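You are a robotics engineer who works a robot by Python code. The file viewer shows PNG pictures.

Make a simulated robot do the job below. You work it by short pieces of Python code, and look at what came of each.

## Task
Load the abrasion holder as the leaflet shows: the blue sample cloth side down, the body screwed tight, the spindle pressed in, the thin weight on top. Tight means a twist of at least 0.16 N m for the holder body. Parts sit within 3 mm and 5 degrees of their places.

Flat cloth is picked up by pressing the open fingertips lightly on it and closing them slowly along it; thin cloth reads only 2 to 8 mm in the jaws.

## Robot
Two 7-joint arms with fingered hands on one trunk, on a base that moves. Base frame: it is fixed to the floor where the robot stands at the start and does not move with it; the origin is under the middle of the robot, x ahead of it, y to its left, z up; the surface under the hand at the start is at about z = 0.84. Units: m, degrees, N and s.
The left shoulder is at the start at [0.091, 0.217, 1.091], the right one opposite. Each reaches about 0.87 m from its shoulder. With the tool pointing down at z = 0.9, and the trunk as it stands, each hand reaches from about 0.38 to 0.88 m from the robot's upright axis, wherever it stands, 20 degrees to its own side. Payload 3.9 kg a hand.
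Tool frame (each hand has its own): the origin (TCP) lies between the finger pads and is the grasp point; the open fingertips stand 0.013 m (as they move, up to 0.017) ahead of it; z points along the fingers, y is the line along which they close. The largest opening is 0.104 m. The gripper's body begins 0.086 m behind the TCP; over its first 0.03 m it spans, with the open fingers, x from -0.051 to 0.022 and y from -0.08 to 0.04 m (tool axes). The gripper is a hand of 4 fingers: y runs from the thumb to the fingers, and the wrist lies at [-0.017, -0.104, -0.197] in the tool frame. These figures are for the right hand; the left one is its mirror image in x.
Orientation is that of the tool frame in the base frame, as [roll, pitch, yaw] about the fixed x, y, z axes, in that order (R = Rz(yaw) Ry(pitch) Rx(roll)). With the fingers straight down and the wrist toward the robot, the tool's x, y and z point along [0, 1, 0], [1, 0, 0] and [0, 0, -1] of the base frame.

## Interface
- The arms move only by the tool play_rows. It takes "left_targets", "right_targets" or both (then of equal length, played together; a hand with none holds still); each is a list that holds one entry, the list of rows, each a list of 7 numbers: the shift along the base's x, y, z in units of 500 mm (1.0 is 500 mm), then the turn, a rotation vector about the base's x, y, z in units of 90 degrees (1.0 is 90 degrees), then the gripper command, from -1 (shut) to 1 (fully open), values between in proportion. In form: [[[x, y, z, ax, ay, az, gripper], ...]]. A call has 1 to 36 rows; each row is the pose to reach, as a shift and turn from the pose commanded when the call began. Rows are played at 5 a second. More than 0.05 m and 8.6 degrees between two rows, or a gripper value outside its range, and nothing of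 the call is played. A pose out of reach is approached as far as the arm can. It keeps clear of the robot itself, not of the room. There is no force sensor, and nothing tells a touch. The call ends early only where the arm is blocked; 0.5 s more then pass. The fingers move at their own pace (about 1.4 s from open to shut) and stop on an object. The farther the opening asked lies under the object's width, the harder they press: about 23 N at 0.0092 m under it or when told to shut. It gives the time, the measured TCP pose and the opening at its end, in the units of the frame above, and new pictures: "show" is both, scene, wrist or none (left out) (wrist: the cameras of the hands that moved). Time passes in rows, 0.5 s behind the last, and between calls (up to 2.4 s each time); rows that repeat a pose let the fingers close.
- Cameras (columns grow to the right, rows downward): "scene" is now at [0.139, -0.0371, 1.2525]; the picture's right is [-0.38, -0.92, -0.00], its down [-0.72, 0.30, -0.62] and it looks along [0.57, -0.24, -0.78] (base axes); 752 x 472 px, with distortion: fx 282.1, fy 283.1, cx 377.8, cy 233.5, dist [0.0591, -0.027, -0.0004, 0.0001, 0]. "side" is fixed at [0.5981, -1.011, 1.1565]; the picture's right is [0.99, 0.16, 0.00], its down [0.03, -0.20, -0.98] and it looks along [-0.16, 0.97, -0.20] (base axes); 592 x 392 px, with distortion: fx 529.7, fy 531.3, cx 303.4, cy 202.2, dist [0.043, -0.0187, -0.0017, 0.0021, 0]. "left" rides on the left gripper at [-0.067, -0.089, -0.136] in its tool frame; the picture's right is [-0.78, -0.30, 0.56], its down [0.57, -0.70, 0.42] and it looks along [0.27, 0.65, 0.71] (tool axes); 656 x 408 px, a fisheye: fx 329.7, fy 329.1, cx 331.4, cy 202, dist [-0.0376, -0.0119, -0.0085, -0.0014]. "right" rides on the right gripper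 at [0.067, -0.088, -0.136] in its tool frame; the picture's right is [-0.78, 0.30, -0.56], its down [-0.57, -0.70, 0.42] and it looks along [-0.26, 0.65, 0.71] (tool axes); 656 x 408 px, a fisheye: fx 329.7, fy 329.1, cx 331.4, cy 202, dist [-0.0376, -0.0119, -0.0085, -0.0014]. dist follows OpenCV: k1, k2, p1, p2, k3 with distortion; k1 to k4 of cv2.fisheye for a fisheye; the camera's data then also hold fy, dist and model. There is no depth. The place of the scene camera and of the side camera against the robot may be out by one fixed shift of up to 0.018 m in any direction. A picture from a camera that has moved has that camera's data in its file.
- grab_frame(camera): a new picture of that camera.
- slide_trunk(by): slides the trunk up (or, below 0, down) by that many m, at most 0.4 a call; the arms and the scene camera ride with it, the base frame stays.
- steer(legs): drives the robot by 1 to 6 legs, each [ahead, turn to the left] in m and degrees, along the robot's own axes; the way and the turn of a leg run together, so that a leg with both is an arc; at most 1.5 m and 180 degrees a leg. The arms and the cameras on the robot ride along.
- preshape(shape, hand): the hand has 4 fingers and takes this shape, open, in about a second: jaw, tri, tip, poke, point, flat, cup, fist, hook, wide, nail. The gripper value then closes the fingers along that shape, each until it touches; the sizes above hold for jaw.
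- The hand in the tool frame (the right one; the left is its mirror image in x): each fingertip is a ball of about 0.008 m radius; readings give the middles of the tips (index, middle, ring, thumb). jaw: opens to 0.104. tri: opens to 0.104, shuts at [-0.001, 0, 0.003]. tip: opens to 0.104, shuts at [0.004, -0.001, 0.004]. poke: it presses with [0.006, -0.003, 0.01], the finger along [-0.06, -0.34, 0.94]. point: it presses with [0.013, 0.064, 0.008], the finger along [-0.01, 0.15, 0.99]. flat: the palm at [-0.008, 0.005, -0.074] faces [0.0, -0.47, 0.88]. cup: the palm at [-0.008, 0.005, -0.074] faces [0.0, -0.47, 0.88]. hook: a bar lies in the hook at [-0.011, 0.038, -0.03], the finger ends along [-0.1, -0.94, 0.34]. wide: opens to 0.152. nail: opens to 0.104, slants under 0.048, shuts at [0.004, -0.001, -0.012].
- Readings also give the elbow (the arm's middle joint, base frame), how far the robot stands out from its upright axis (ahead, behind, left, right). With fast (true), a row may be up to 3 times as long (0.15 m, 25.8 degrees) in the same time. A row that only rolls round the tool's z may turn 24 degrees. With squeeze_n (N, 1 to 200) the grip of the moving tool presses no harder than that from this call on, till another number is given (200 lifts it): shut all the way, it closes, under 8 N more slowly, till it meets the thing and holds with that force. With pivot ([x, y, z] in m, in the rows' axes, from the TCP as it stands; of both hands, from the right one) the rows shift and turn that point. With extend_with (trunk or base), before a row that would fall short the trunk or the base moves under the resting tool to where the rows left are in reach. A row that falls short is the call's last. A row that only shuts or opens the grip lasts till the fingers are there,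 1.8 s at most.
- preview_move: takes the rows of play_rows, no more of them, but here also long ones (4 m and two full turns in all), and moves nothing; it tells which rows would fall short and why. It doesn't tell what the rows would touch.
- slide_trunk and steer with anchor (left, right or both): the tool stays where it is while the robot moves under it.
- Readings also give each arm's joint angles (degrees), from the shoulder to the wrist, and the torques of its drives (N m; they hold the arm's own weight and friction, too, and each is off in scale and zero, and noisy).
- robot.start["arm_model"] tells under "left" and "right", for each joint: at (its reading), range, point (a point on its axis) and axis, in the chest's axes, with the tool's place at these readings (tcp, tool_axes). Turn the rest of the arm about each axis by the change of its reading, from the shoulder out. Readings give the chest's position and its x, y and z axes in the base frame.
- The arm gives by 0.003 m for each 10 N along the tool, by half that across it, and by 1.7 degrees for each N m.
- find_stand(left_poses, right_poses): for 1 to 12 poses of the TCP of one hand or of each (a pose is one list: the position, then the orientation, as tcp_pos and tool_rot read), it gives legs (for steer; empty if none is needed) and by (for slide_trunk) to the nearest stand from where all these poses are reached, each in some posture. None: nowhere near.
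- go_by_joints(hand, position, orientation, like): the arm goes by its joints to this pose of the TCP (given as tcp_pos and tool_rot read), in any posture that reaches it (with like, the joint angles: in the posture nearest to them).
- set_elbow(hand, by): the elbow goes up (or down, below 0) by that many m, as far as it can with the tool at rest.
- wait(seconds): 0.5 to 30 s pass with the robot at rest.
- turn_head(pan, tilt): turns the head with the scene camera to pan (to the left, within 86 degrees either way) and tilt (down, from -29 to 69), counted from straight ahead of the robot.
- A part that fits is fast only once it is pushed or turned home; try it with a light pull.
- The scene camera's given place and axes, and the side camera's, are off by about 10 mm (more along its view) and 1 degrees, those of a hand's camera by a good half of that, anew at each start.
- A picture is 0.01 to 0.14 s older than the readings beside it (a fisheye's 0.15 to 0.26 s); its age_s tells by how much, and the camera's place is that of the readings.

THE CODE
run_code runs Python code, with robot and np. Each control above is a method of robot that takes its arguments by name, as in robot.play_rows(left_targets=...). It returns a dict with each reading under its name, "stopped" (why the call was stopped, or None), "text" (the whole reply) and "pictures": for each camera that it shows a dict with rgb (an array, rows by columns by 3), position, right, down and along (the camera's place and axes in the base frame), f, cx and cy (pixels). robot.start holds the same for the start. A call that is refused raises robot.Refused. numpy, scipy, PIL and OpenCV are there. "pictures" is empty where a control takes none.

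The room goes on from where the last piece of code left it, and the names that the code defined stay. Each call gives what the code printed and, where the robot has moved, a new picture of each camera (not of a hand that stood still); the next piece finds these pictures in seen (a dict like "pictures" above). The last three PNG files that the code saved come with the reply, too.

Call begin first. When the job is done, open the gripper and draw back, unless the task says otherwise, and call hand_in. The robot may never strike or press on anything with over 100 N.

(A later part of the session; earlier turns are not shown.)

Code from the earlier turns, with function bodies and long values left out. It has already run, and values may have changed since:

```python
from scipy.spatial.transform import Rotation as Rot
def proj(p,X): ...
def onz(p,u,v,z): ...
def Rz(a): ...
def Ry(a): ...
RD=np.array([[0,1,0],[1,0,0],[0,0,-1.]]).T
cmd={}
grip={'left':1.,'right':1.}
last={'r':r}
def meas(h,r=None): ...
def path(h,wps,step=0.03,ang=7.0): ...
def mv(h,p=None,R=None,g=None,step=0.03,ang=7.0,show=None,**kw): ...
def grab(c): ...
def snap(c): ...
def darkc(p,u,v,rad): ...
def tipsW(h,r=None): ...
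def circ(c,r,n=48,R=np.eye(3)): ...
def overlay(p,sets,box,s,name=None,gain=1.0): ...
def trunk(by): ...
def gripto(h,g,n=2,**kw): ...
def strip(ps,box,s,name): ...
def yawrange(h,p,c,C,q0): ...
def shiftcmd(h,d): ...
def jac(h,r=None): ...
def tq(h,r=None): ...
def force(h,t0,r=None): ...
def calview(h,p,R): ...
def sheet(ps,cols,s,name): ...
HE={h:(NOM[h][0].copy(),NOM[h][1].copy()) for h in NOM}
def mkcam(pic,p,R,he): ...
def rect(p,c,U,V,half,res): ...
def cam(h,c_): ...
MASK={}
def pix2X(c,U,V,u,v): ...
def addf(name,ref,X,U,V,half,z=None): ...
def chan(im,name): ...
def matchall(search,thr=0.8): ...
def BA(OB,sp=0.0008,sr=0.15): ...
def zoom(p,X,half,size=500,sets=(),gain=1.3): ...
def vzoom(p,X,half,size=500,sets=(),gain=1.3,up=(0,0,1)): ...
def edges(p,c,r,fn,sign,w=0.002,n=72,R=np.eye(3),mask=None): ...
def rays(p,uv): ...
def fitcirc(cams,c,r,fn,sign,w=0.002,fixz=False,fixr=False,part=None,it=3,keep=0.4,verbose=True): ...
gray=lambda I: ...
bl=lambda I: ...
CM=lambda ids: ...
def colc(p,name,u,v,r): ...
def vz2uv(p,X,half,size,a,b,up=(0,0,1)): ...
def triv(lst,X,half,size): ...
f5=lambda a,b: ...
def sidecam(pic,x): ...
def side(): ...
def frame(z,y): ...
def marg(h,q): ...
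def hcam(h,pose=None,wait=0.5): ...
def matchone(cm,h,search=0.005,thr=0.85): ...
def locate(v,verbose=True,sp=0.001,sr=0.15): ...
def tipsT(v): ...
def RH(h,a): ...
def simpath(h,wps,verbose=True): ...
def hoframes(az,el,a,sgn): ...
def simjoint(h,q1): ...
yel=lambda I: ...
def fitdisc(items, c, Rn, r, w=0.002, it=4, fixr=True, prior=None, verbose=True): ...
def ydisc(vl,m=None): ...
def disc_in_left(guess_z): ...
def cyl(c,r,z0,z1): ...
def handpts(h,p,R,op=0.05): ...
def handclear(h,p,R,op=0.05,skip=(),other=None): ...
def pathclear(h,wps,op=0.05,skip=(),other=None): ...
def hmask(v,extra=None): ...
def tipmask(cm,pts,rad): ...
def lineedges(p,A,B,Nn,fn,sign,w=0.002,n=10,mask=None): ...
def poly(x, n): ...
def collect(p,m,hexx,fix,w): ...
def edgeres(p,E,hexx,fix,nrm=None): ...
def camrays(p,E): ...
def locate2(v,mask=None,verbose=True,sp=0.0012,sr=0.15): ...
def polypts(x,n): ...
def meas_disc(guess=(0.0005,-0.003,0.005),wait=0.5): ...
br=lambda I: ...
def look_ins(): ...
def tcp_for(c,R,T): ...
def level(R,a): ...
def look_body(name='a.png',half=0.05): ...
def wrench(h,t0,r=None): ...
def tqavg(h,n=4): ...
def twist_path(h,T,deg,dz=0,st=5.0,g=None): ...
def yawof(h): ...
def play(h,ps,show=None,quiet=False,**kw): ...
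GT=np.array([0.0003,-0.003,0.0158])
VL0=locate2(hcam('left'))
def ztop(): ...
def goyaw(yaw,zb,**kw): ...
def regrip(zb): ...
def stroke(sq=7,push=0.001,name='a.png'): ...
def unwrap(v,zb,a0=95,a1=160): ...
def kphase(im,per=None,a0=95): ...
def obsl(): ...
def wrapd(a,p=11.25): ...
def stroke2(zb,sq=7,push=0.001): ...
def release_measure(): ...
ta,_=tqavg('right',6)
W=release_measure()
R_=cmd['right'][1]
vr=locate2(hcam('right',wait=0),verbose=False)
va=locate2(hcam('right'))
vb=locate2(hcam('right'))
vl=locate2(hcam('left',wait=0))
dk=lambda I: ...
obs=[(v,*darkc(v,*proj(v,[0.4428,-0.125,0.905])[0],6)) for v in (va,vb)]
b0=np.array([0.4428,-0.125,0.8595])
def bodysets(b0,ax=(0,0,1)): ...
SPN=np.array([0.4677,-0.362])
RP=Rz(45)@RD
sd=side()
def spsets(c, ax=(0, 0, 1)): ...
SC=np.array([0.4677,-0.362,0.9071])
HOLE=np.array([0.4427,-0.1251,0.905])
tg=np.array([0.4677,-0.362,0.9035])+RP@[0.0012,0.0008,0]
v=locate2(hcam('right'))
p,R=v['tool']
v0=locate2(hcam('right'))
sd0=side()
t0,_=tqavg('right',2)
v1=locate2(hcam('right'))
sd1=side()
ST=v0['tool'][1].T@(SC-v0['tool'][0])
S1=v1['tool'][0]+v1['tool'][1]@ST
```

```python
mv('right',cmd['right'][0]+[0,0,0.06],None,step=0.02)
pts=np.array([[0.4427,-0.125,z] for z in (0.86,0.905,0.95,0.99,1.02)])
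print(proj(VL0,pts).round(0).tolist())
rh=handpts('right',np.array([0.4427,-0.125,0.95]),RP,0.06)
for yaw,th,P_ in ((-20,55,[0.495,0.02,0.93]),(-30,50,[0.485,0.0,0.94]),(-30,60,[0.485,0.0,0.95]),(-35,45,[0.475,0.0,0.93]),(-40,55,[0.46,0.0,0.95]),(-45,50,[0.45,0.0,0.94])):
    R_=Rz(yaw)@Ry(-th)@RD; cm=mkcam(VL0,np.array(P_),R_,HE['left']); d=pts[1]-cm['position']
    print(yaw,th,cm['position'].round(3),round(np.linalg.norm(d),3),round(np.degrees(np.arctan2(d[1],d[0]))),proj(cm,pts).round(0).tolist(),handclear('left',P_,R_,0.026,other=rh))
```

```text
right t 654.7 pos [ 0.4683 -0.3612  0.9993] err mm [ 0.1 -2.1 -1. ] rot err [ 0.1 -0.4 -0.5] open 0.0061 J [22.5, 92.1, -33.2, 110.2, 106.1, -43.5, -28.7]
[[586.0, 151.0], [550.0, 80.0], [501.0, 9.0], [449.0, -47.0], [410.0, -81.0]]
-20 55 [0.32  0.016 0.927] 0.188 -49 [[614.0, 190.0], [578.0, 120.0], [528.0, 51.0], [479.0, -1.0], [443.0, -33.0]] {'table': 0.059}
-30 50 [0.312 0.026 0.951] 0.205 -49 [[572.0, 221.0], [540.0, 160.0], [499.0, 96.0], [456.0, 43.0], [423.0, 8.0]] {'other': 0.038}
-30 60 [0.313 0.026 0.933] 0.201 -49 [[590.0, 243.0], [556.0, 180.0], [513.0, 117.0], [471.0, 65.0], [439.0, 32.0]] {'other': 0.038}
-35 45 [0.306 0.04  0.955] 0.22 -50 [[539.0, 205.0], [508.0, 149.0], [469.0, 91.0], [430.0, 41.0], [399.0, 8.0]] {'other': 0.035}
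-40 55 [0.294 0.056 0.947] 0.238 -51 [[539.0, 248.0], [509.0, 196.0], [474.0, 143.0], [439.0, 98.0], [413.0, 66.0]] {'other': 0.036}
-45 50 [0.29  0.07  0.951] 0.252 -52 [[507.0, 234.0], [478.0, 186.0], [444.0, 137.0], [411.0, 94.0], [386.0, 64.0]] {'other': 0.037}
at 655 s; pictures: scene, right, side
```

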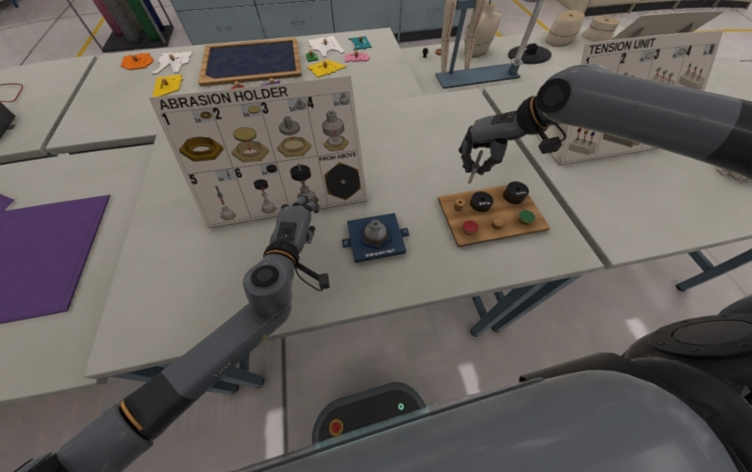

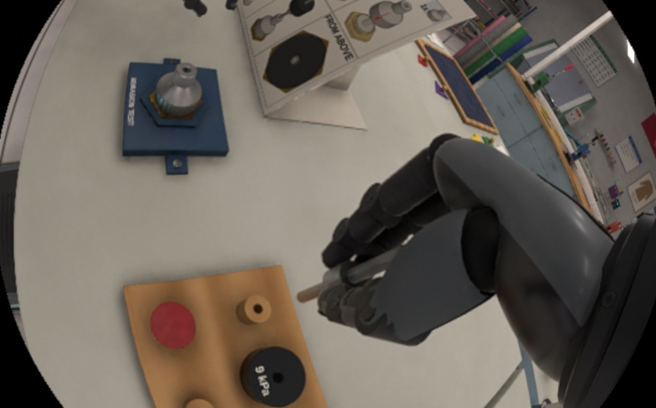

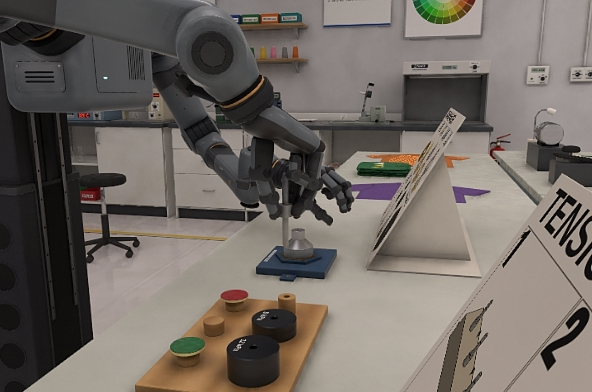

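```python
ROL=Rz(-30)@Ry(-55)@RD; POL=np.array([0.485,0.005,0.945])
simpath('left',[(POL,ROL)]); mv('left',POL,ROL,step=0.015,ang=4)
VL0=locate2(hcam('left'))
TT=ST+[0,0,0.056]; SA=np.array([0,0,-1.0])
play('right',path('right',[([0.445,-0.16,1.0],RP),(tcp_for(HOLE+[0,0,0.03],RP,TT),RP)],0.02))
mv('right',tcp_for(HOLE+[0,0,0.008],RP,TT),RP,step=0.008)
def spsets(tip,ax):
    Rn=frame(ax,[0,1,0]); ax=Rn[:,2]
    return [circ(tip+ax*0.056,0.009,R=Rn),circ(tip+ax*0.0405,0.009,R=Rn),circ(tip+ax*0.096,0.004,n=16,R=Rn),circ(tip+ax*0.001,0.004,n=16,R=Rn),circ(HOLE,0.004,n=16),circ(HOLE,0.0118)]
def look_sp(half=0.06,zc=0.04):
    vr=locate2(hcam('right')); vl=obsl(); sd=side(); p,R=vr['tool']; tip=p+R@TT; print('tip-hole',((tip-HOLE)*1000).round(1),'axis',(R@SA).round(3))
    sheet([vzoom(x,HOLE+[0,0,zc],half,620,sets=spsets(tip,R@SA)) for x in (vr,vl,sd)]+[vzoom(x,HOLE+[0,0,0.004],0.02,620,sets=spsets(tip,R@SA)[3:]) for x in (vr,vl,sd)],3,1,'a.png'); return tip,vr,vl,sd
tip,vr,vl,sd=look_sp(0.065,0.05)
```

```text
left [ 18.  47. -48. 123. -43. -32.  85.] min margin 19 end 21 err 0.0 leaflet 0.077 low z 0.851 elb [0.12 0.42 0.91]
left t 656.1 pos [0.4855 0.0054 0.9445] err mm [ 0.5  0.4 -0.5] rot err [ 0.2  0.3 -0. ] open 0.026 J [12.3, 40.8, -50.7, 96.8, -98.1, -25.1, 136.5]
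loc2 left ['dot', 'abv'] 32 d [ 0.3 -1.7 -1.4] +- [0.4 0.7 0.6] rot [0.11 0.16 0.44] med 0.45 read [ 0.4  0.3 -0.5]
right t 659.8 pos [ 0.4414 -0.1252  0.9885] err mm [-1.5 -2.7  0.7] rot err [-0.  -0.3 -0.4] open 0.0061 J [33.9, 68.7, -48.8, 129.3, 55.6, -52.9, 21.7]
right t 660.8 pos [ 0.4428 -0.1246  0.966 ] err mm [-0.1 -2.1  0.2] rot err [-0.  -0.6 -0.3] open 0.0061 J [32.3, 67.1, -50.5, 127.5, 52.4, -51.2, 21.4]
loc2 right ['txt', 'scL', 'scR', 'p3n', 'p3i', 'fin'] 49 d [ 0.3 -2.2 -0.3] +- [0.3 0.4 0.4] rot [ 0.35 -0.37 -0.23] med 0.3 read [-0.4 -2.   0.2]
tip-hole [ 0.6 -1.9  7.7] axis [-0.006 -0.006  1.   ]
at 661 s; pictures: scene, right, left, side, a.png
```

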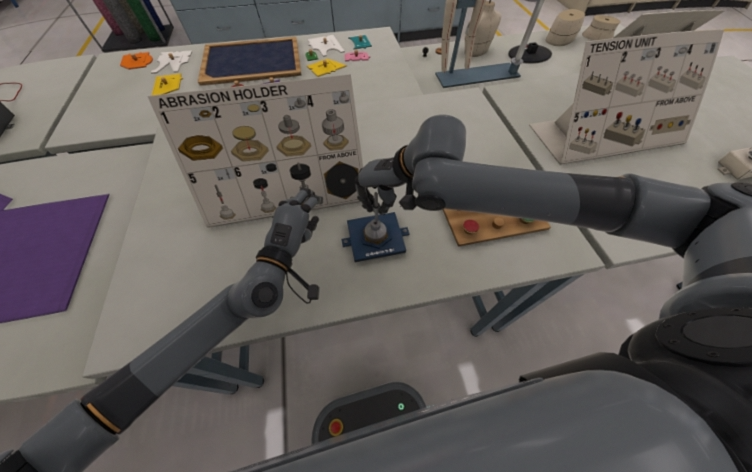

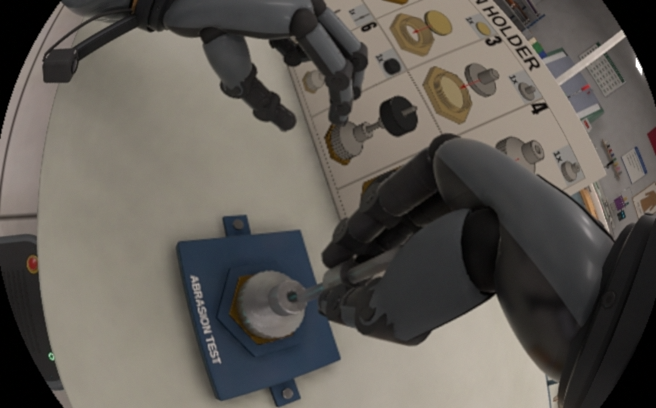

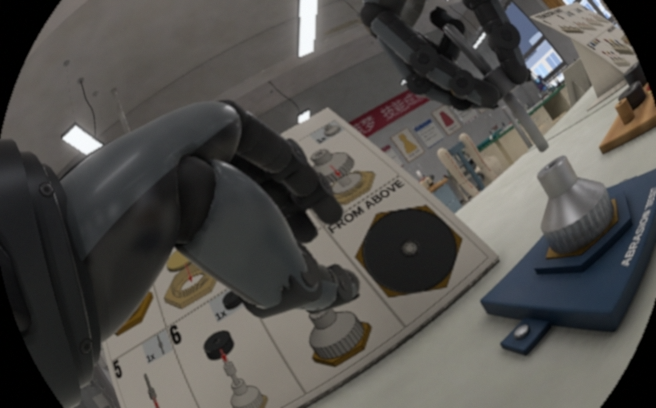

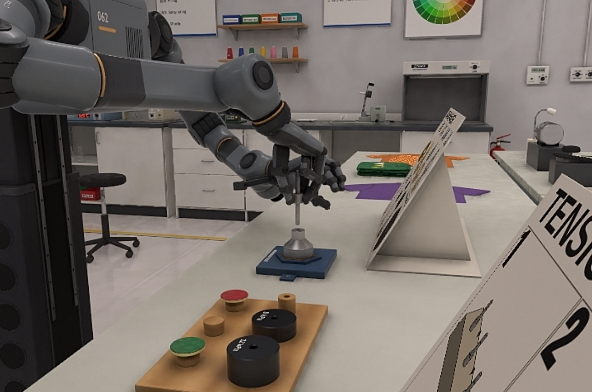

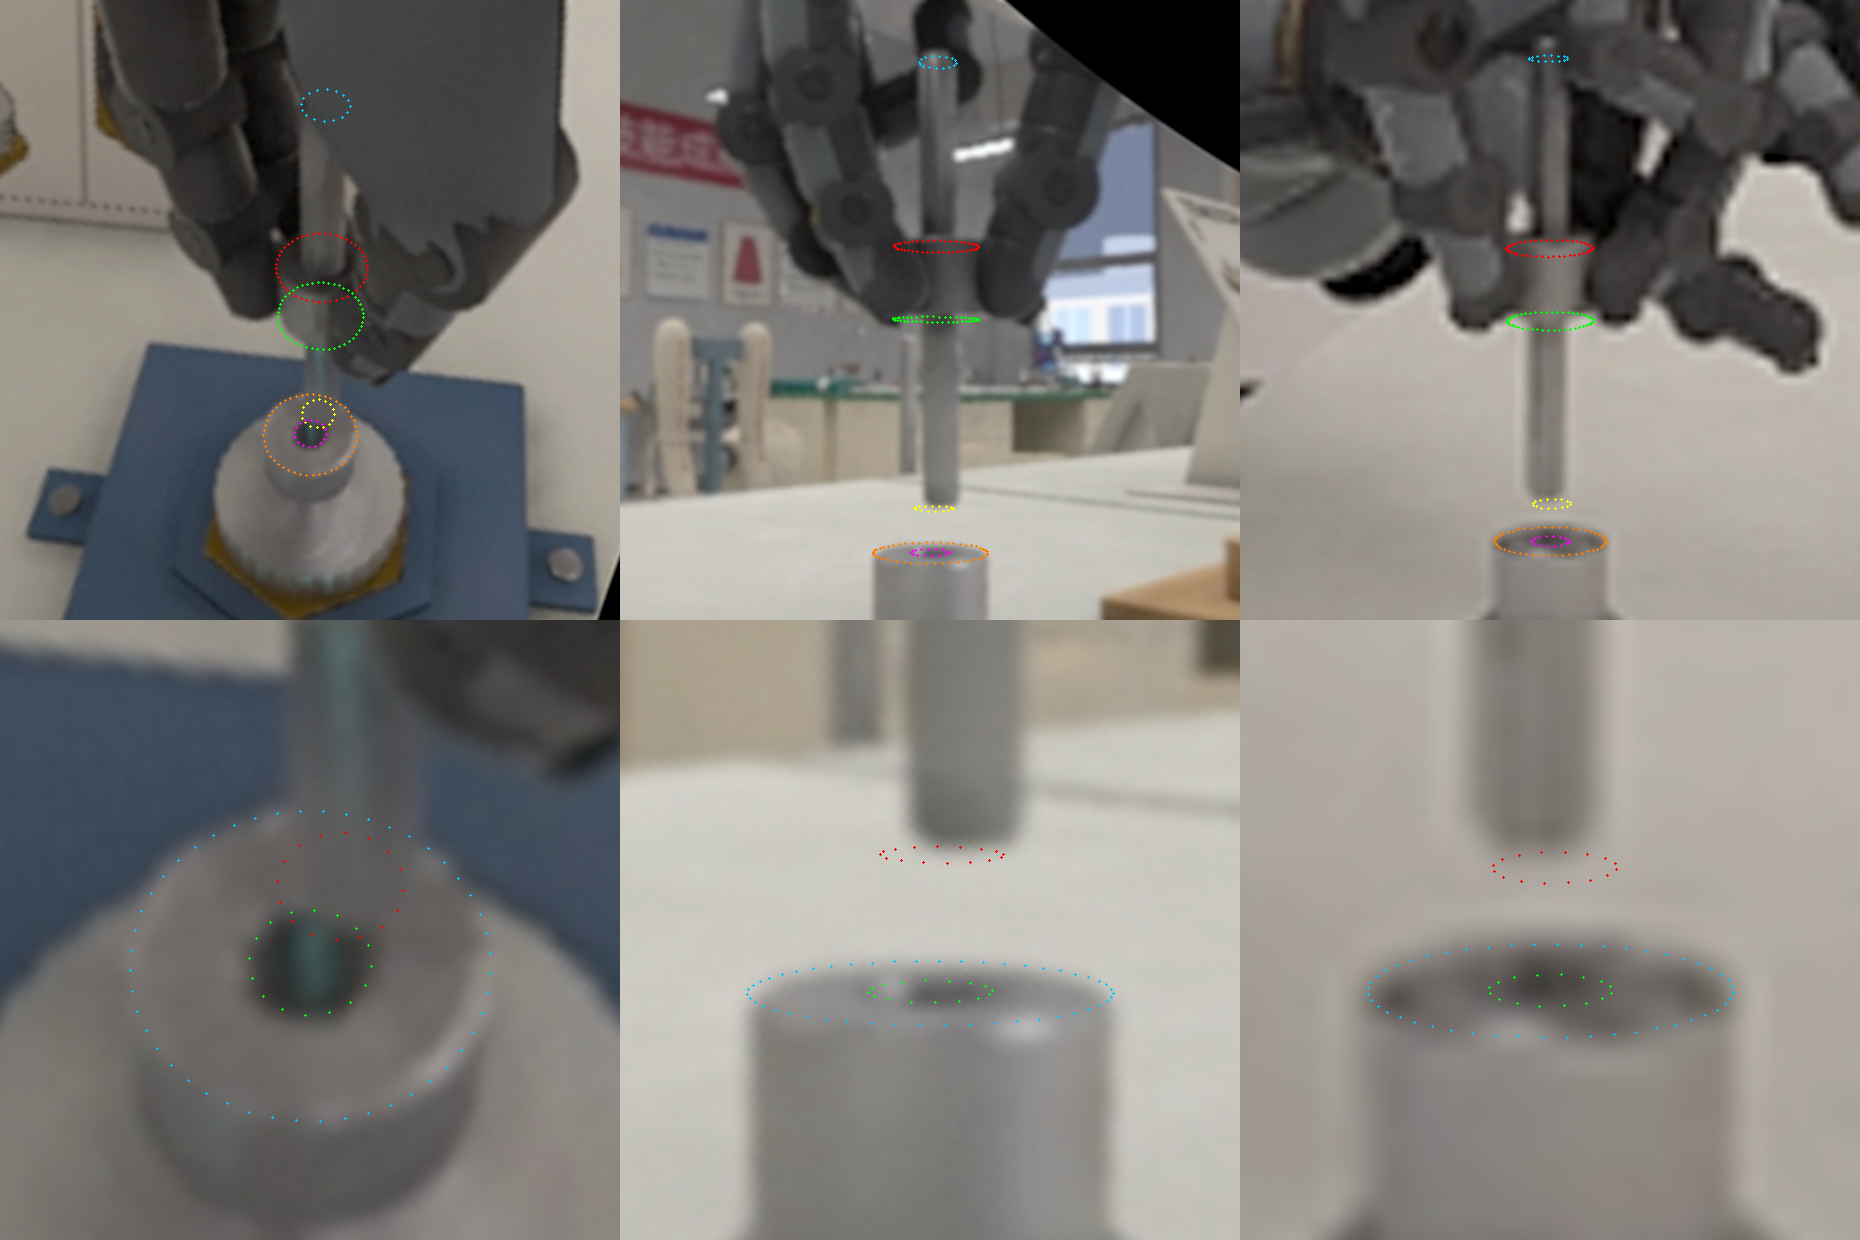

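```python
import inspect
print(cmd['right'], grip)
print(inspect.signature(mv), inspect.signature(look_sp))
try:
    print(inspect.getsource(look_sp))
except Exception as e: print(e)
p,R=cmd['right']
mv('right',p+np.array([0.0008,0.0025,-0.004]),R)
r=look_sp(0.022,0.912)
print(meas('right'))
```

```text
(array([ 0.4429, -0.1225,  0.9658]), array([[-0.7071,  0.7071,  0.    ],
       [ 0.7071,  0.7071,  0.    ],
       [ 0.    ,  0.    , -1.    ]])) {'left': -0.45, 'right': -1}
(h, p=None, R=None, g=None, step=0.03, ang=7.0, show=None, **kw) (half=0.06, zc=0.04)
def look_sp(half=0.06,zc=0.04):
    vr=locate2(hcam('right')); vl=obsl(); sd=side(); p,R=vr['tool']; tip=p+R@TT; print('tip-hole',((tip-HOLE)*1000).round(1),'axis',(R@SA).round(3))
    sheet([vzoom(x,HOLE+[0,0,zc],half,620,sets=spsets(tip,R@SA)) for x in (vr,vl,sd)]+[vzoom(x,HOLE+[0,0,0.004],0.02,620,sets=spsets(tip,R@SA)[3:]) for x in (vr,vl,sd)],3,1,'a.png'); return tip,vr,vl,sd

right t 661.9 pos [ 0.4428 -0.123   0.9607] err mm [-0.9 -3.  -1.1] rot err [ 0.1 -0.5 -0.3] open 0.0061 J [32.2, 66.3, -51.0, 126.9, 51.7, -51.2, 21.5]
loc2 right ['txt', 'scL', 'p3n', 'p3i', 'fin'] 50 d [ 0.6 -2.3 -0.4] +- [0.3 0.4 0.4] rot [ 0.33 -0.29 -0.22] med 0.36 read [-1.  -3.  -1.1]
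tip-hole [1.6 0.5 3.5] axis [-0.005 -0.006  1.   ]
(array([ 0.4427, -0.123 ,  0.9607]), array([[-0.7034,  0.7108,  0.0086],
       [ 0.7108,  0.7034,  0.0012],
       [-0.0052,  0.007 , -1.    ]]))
at 662 s; pictures: scene, right, side, a.png
```

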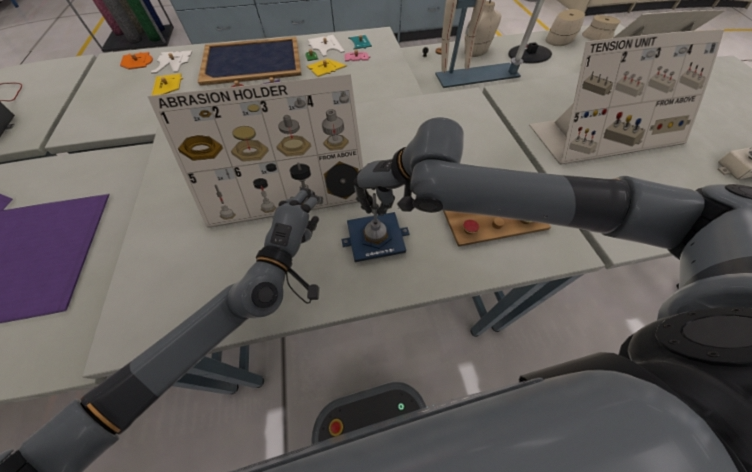

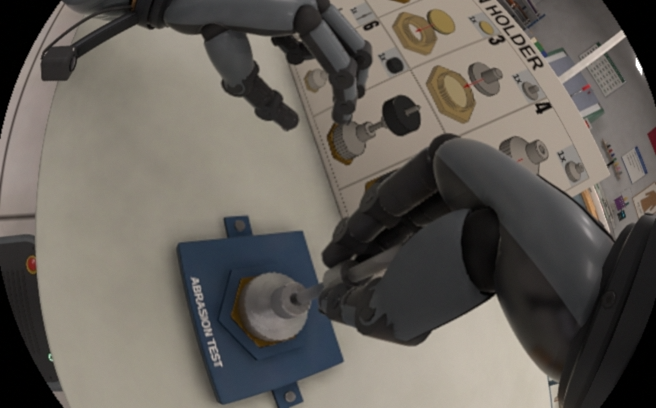

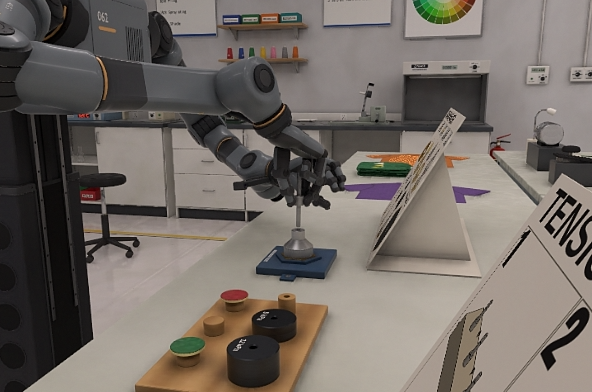

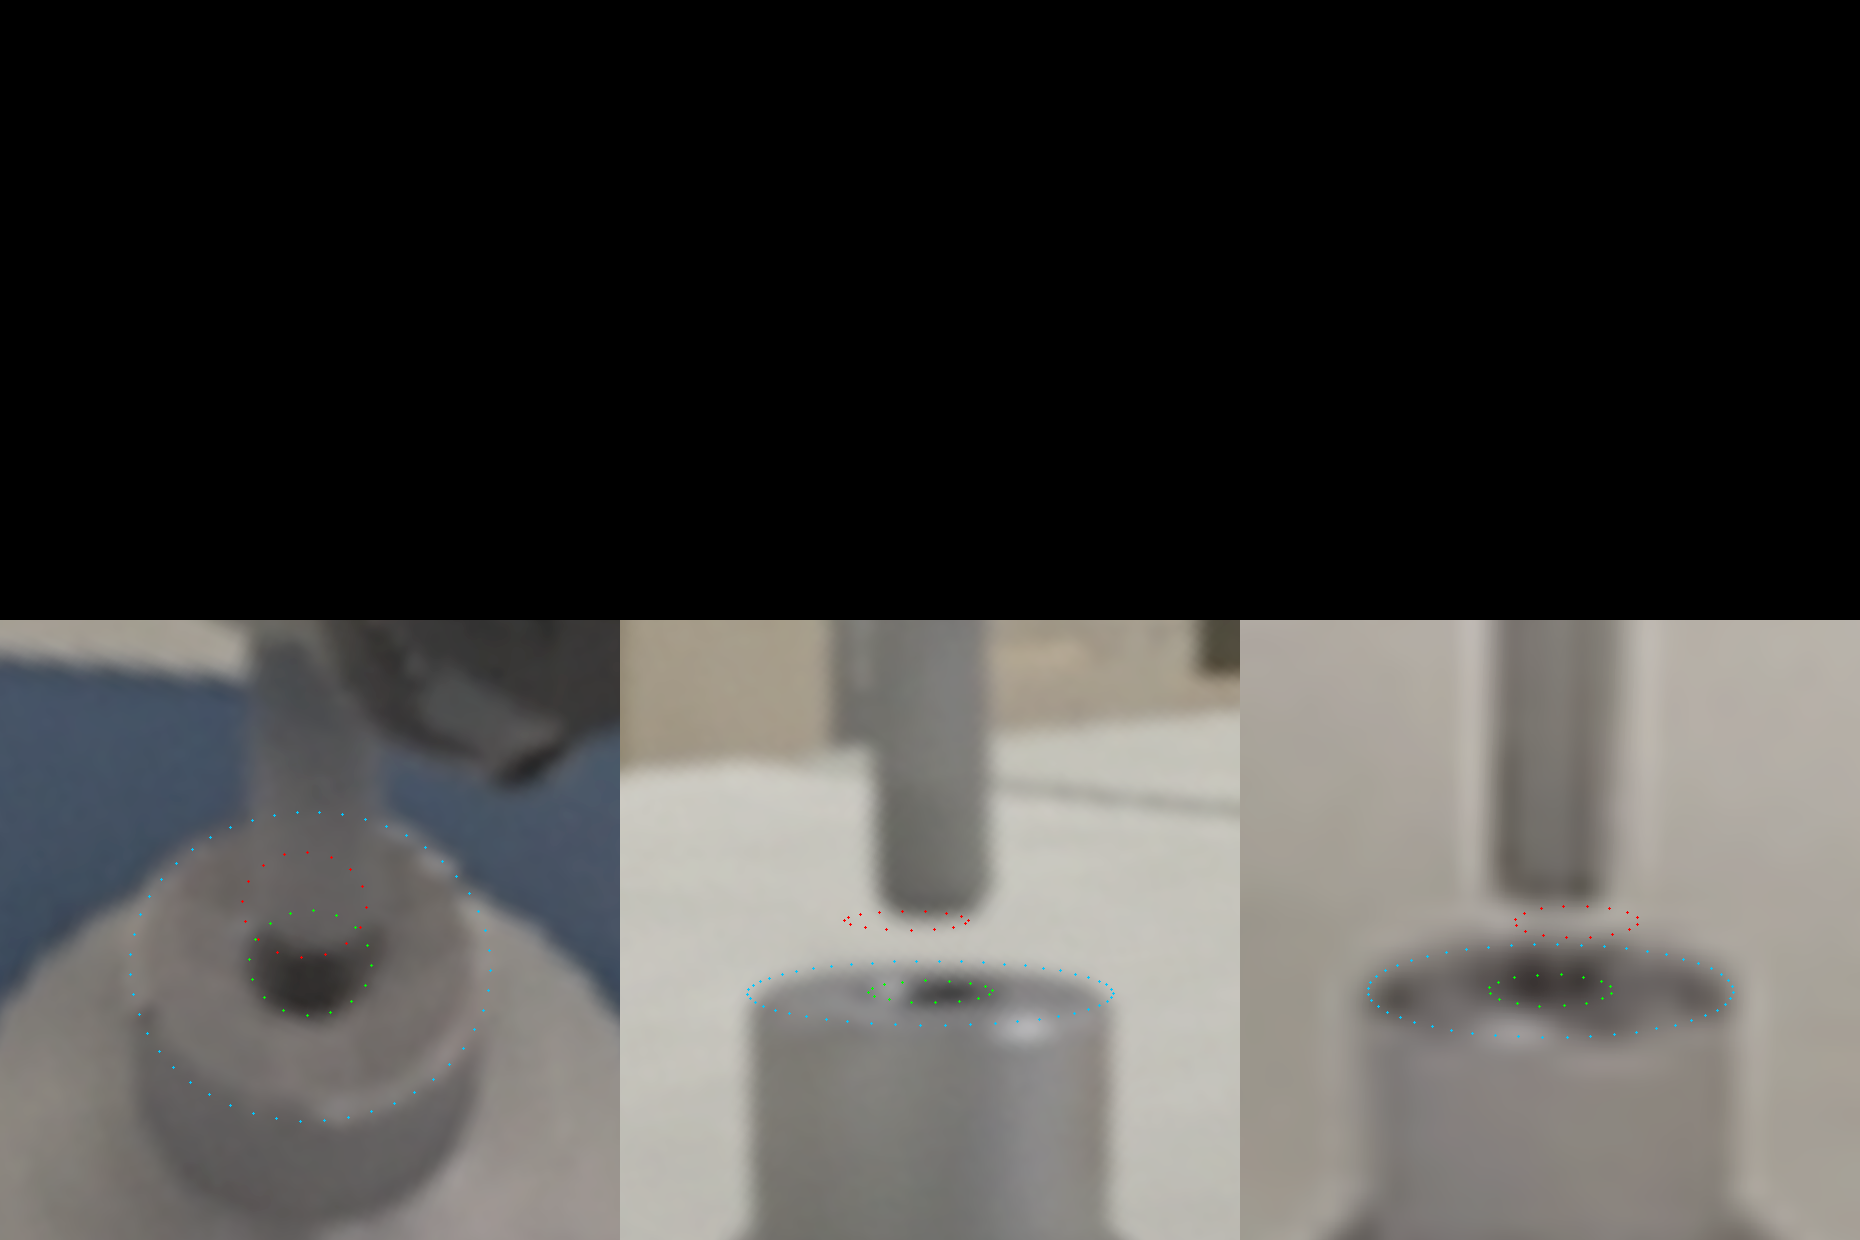

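```python
t0,s0=tqavg('right',6)
print(t0,s0)
p,R=cmd['right']
for dz in (0.004,0.004,0.003):
    p=p-np.array([0,0,dz]); mv('right',p,R,quiet=True)
    print(p.round(4),meas('right')[0].round(4),np.round(force('right',t0),1))
r=look_sp()
```

```text
[12.5067  6.1167  8.4283  3.3983 -1.1583  0.69    0.1583] [0.0778 0.1745 0.1006 0.1302 0.0211 0.0252 0.0227]
[ 0.4437 -0.12    0.9578] [ 0.4442 -0.1234  0.9578] [-1.6 -1.1  1.9]
[ 0.4437 -0.12    0.9538] [ 0.4445 -0.1222  0.9541] [ 0.2  0.3 -0.8]
[ 0.4437 -0.12    0.9508] [ 0.4424 -0.1211  0.9507] [-1.4 -1.   1.5]
loc2 right ['txt', 'scL', 'p3n', 'p3i', 'fin'] 48 d [ 0.9 -1.9 -0.1] +- [0.2 0.3 0.4] rot [ 0.3  -0.28 -0.23] med 0.32 read [-0.8 -1.2 -0.2]
tip-hole [ 2.   0.9 -7.1] axis [-0.005 -0.005  1.   ]
at 667 s; pictures: scene, right, side, a.png
```

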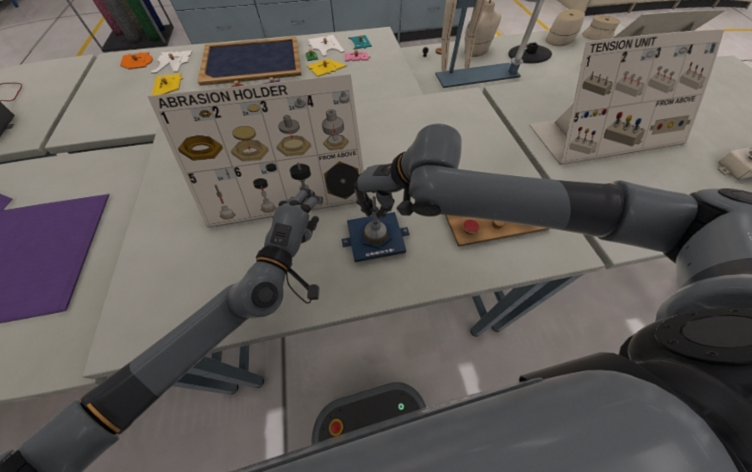

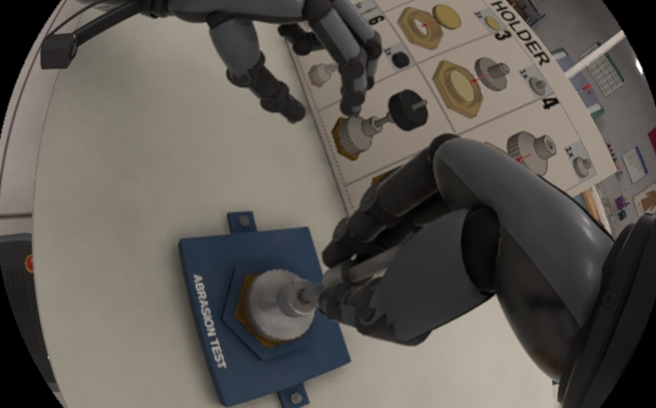

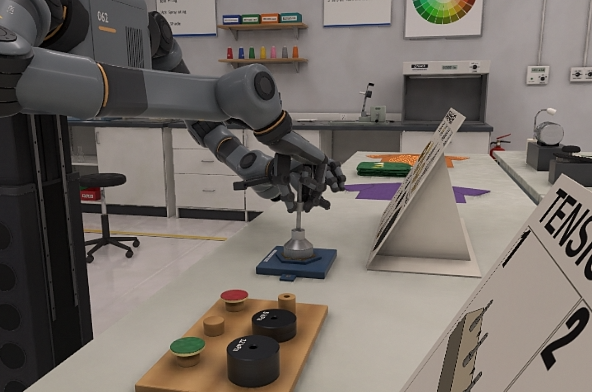

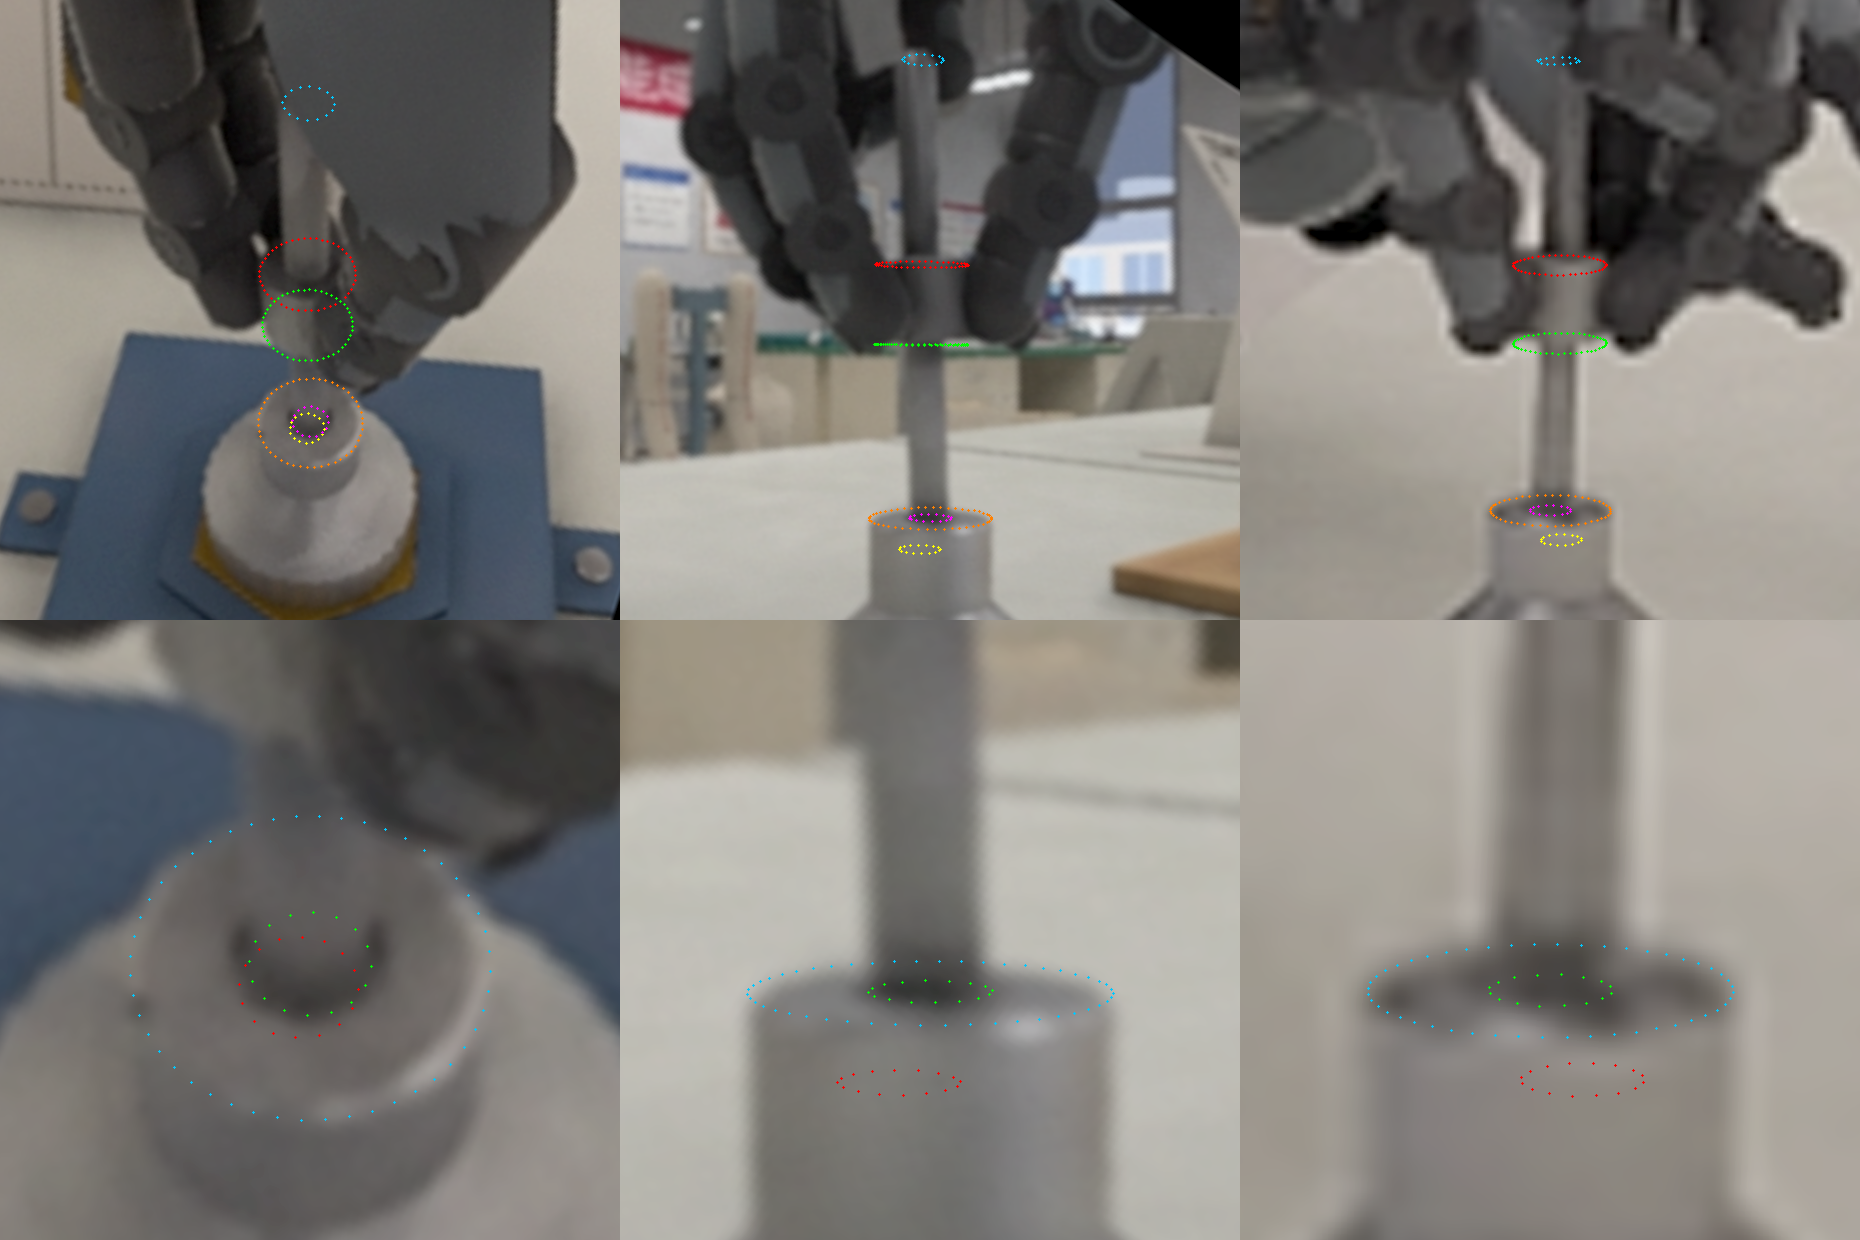

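```python
p,R=cmd['right']
p=p+np.array([-0.0011,-0.0004,0])
for i in range(10):
    p=p-np.array([0,0,0.002]); mv('right',p,R,quiet=True)
    F=force('right',t0)
    print(p.round(4),meas('right')[0].round(4),np.round(F,1))
    if F[2]>6: break
r=look_sp()
```

```text
[ 0.4426 -0.1204  0.9488] [ 0.4432 -0.1224  0.9496] [0.1 0.4 0.1]
[ 0.4426 -0.1204  0.9468] [ 0.4426 -0.1216  0.9457] [ 0.  -0.5 -0.3]
[ 0.4426 -0.1204  0.9448] [ 0.443  -0.1214  0.9457] [-0.6 -0.4  0.4]
[ 0.4426 -0.1204  0.9428] [ 0.4425 -0.1203  0.9428] [ 0.3 -0.4 -0. ]
[ 0.4426 -0.1204  0.9408] [ 0.4427 -0.122   0.9402] [ 0.8 -0.1  0.8]
[ 0.4426 -0.1204  0.9388] [ 0.4427 -0.1221  0.9401] [-1.1 -1.7  5.3]
[ 0.4426 -0.1204  0.9368] [ 0.4426 -0.1223  0.9398] [-0.3 -1.3  7.7]
loc2 right ['txt', 'scL'] 45 d [ 2.  -0.6  3.1] +- [0.3 0.2 0.4] rot [ 0.02 -0.1  -0.1 ] med 0.43 read [ 0.1 -1.8  3. ]
tip-hole [  1.7   1.5 -17.9] axis [-0.002 -0.     1.   ]
at 671 s; pictures: scene, right, side, a.png
```

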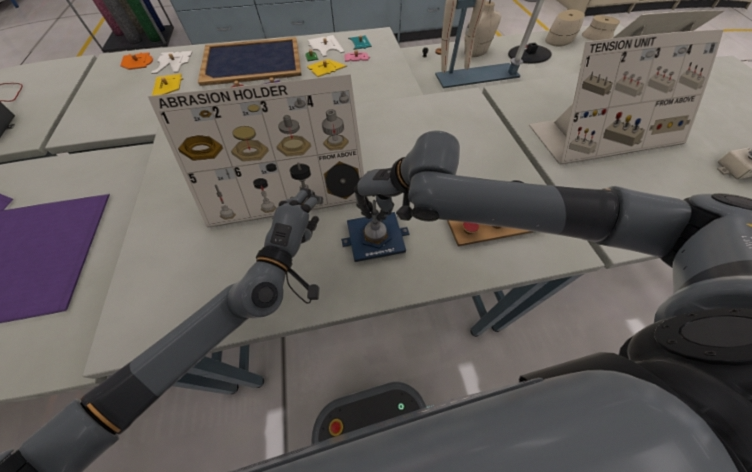

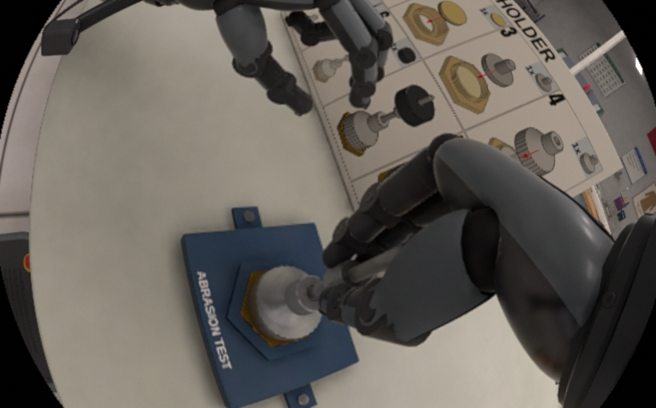

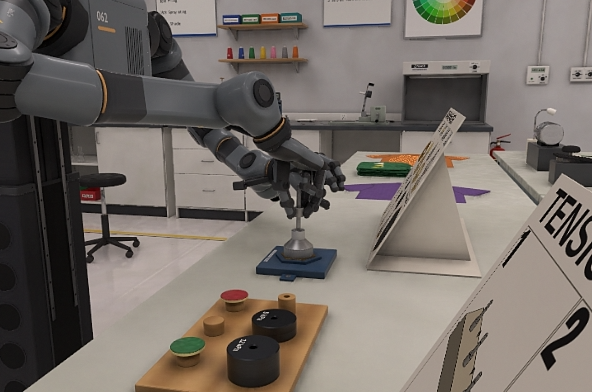

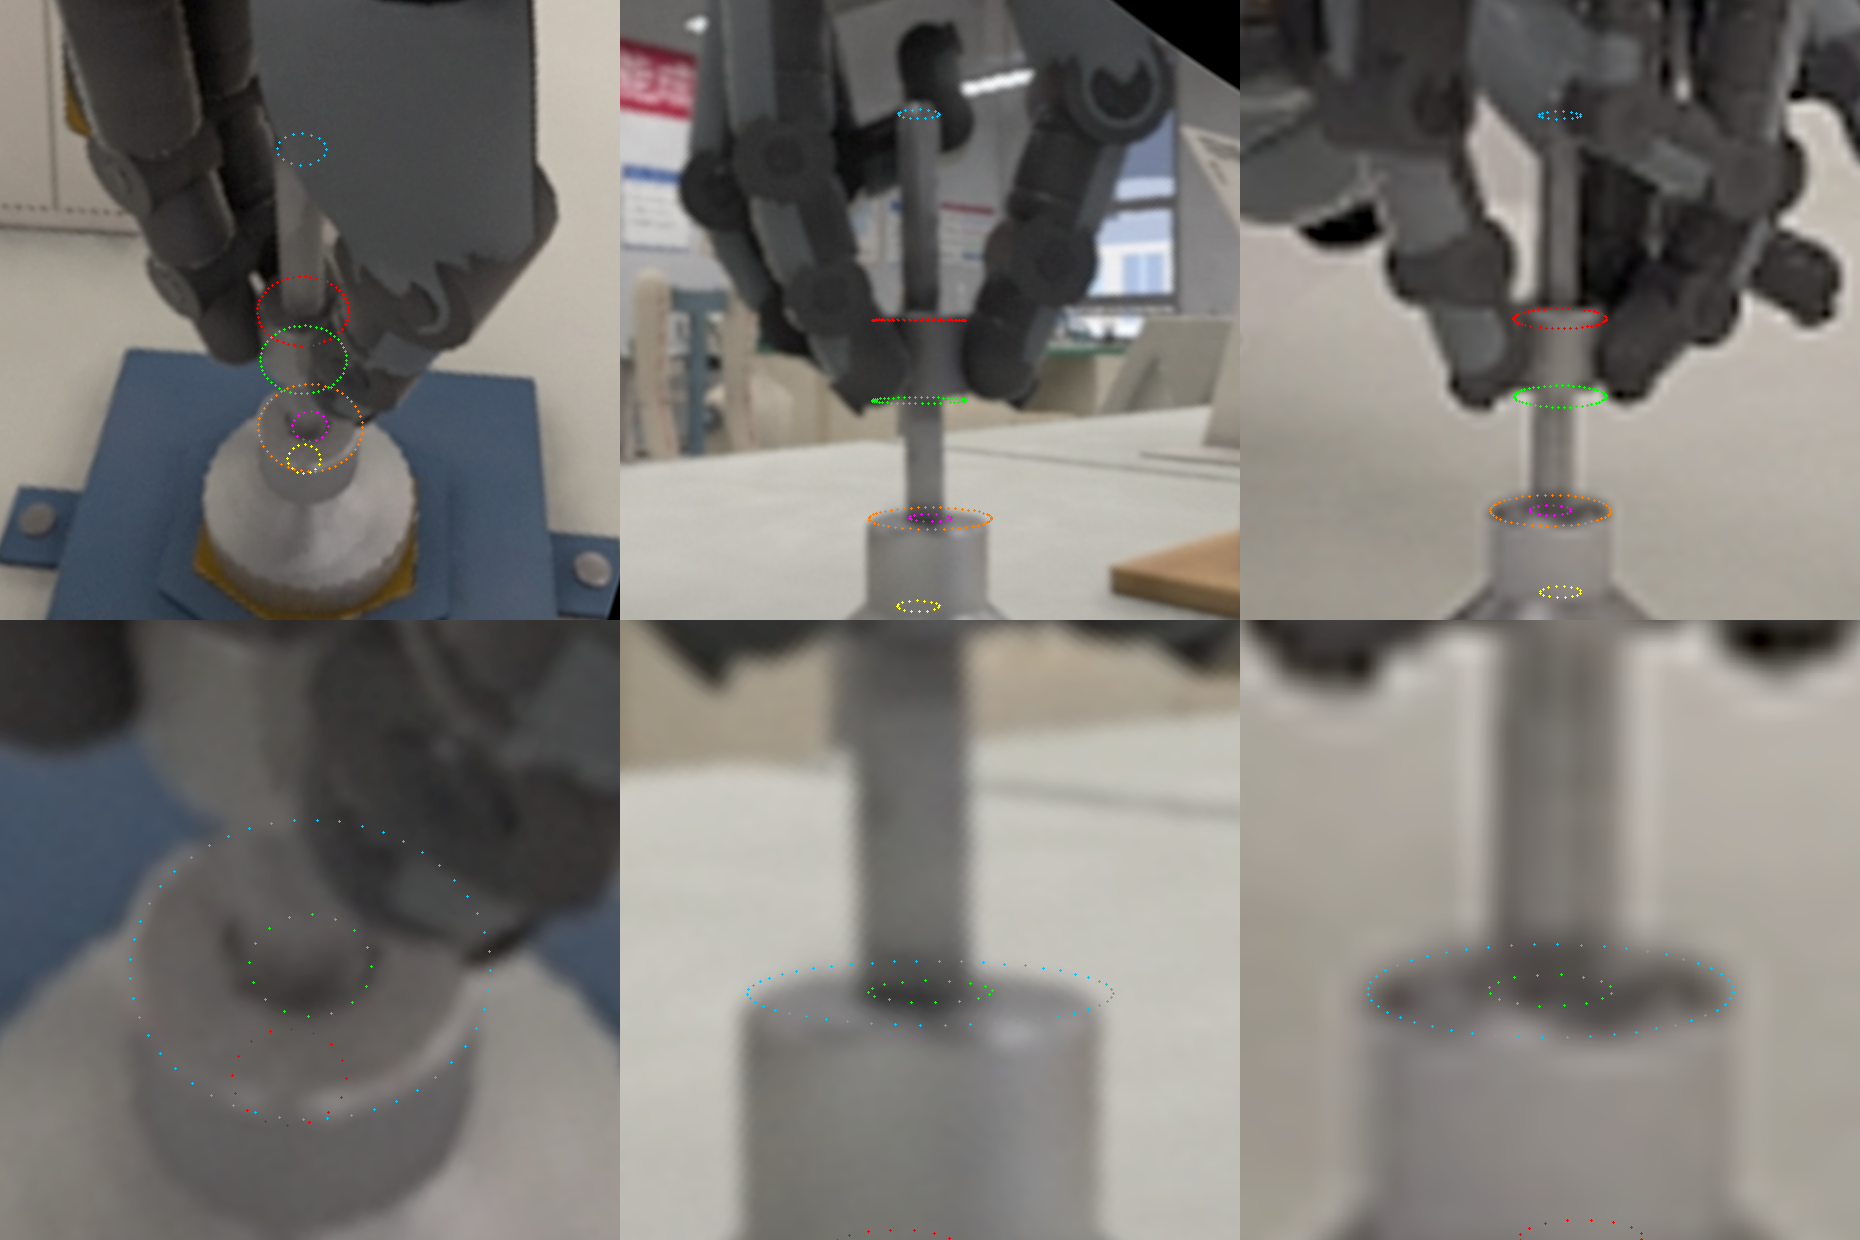

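```python
gripto('right',-1,2,squeeze_n=40)
p,R=cmd['right']
p=p+np.array([0,-0.0006,0])
for i in range(8):
    p=p-np.array([0,0,0.0015]); mv('right',p,R,quiet=True)
    F=force('right',t0)
    print(p.round(4),meas('right')[0].round(4),np.round(F,1),last['r']['right_opening'])
    if F[2]>22: break
r=look_sp()
```

```text
right grip -1 t 671.6 open 0.006 tips [[0.0065, 0.0091, 0.0045], [-0.0118, 0.0094, 0.0045], [-0.0297, -0.0042, -0.0641], [0.0005, -0.016, 0.0024]]
[ 0.4426 -0.121   0.9353] [ 0.4421 -0.1215  0.9394] [0.9 0.2 7.9] 0.0054
[ 0.4426 -0.121   0.9338] [ 0.4422 -0.1214  0.9392] [-1.5 -1.2 13.6] 0.0059
[ 0.4426 -0.121   0.9323] [ 0.4422 -0.1214  0.939 ] [-1.4 -1.5 15.1] 0.0059
[ 0.4426 -0.121   0.9308] [ 0.4422 -0.1213  0.9389] [-2.3 -2.1 17.4] 0.0063
[ 0.4426 -0.121   0.9293] [ 0.4435 -0.1213  0.9402] [-1.8 -2.4 18.5] 0.0064
[ 0.4426 -0.121   0.9278] [ 0.4434 -0.1214  0.9401] [ 0.1 -0.2 18.4] 0.0064
[ 0.4426 -0.121   0.9263] [ 0.4434 -0.1214  0.94  ] [-1.2 -1.2 21.4] 0.0065
[ 0.4426 -0.121   0.9248] [ 0.4435 -0.1211  0.9397] [-1.7 -3.  24.6] 0.0068
loc2 right [] 9 d [-0.1 -2.3  0.2] +- [1.2 0.4 1.2] rot [-0.02 -0.02 -0.15] med 0.55 read [ 0.9 -0.1 14.9]
tip-hole [ -0.3  -0.8 -32.8] axis [-0.  0.  1.]
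at 675 s; pictures: scene, side, a.png
```

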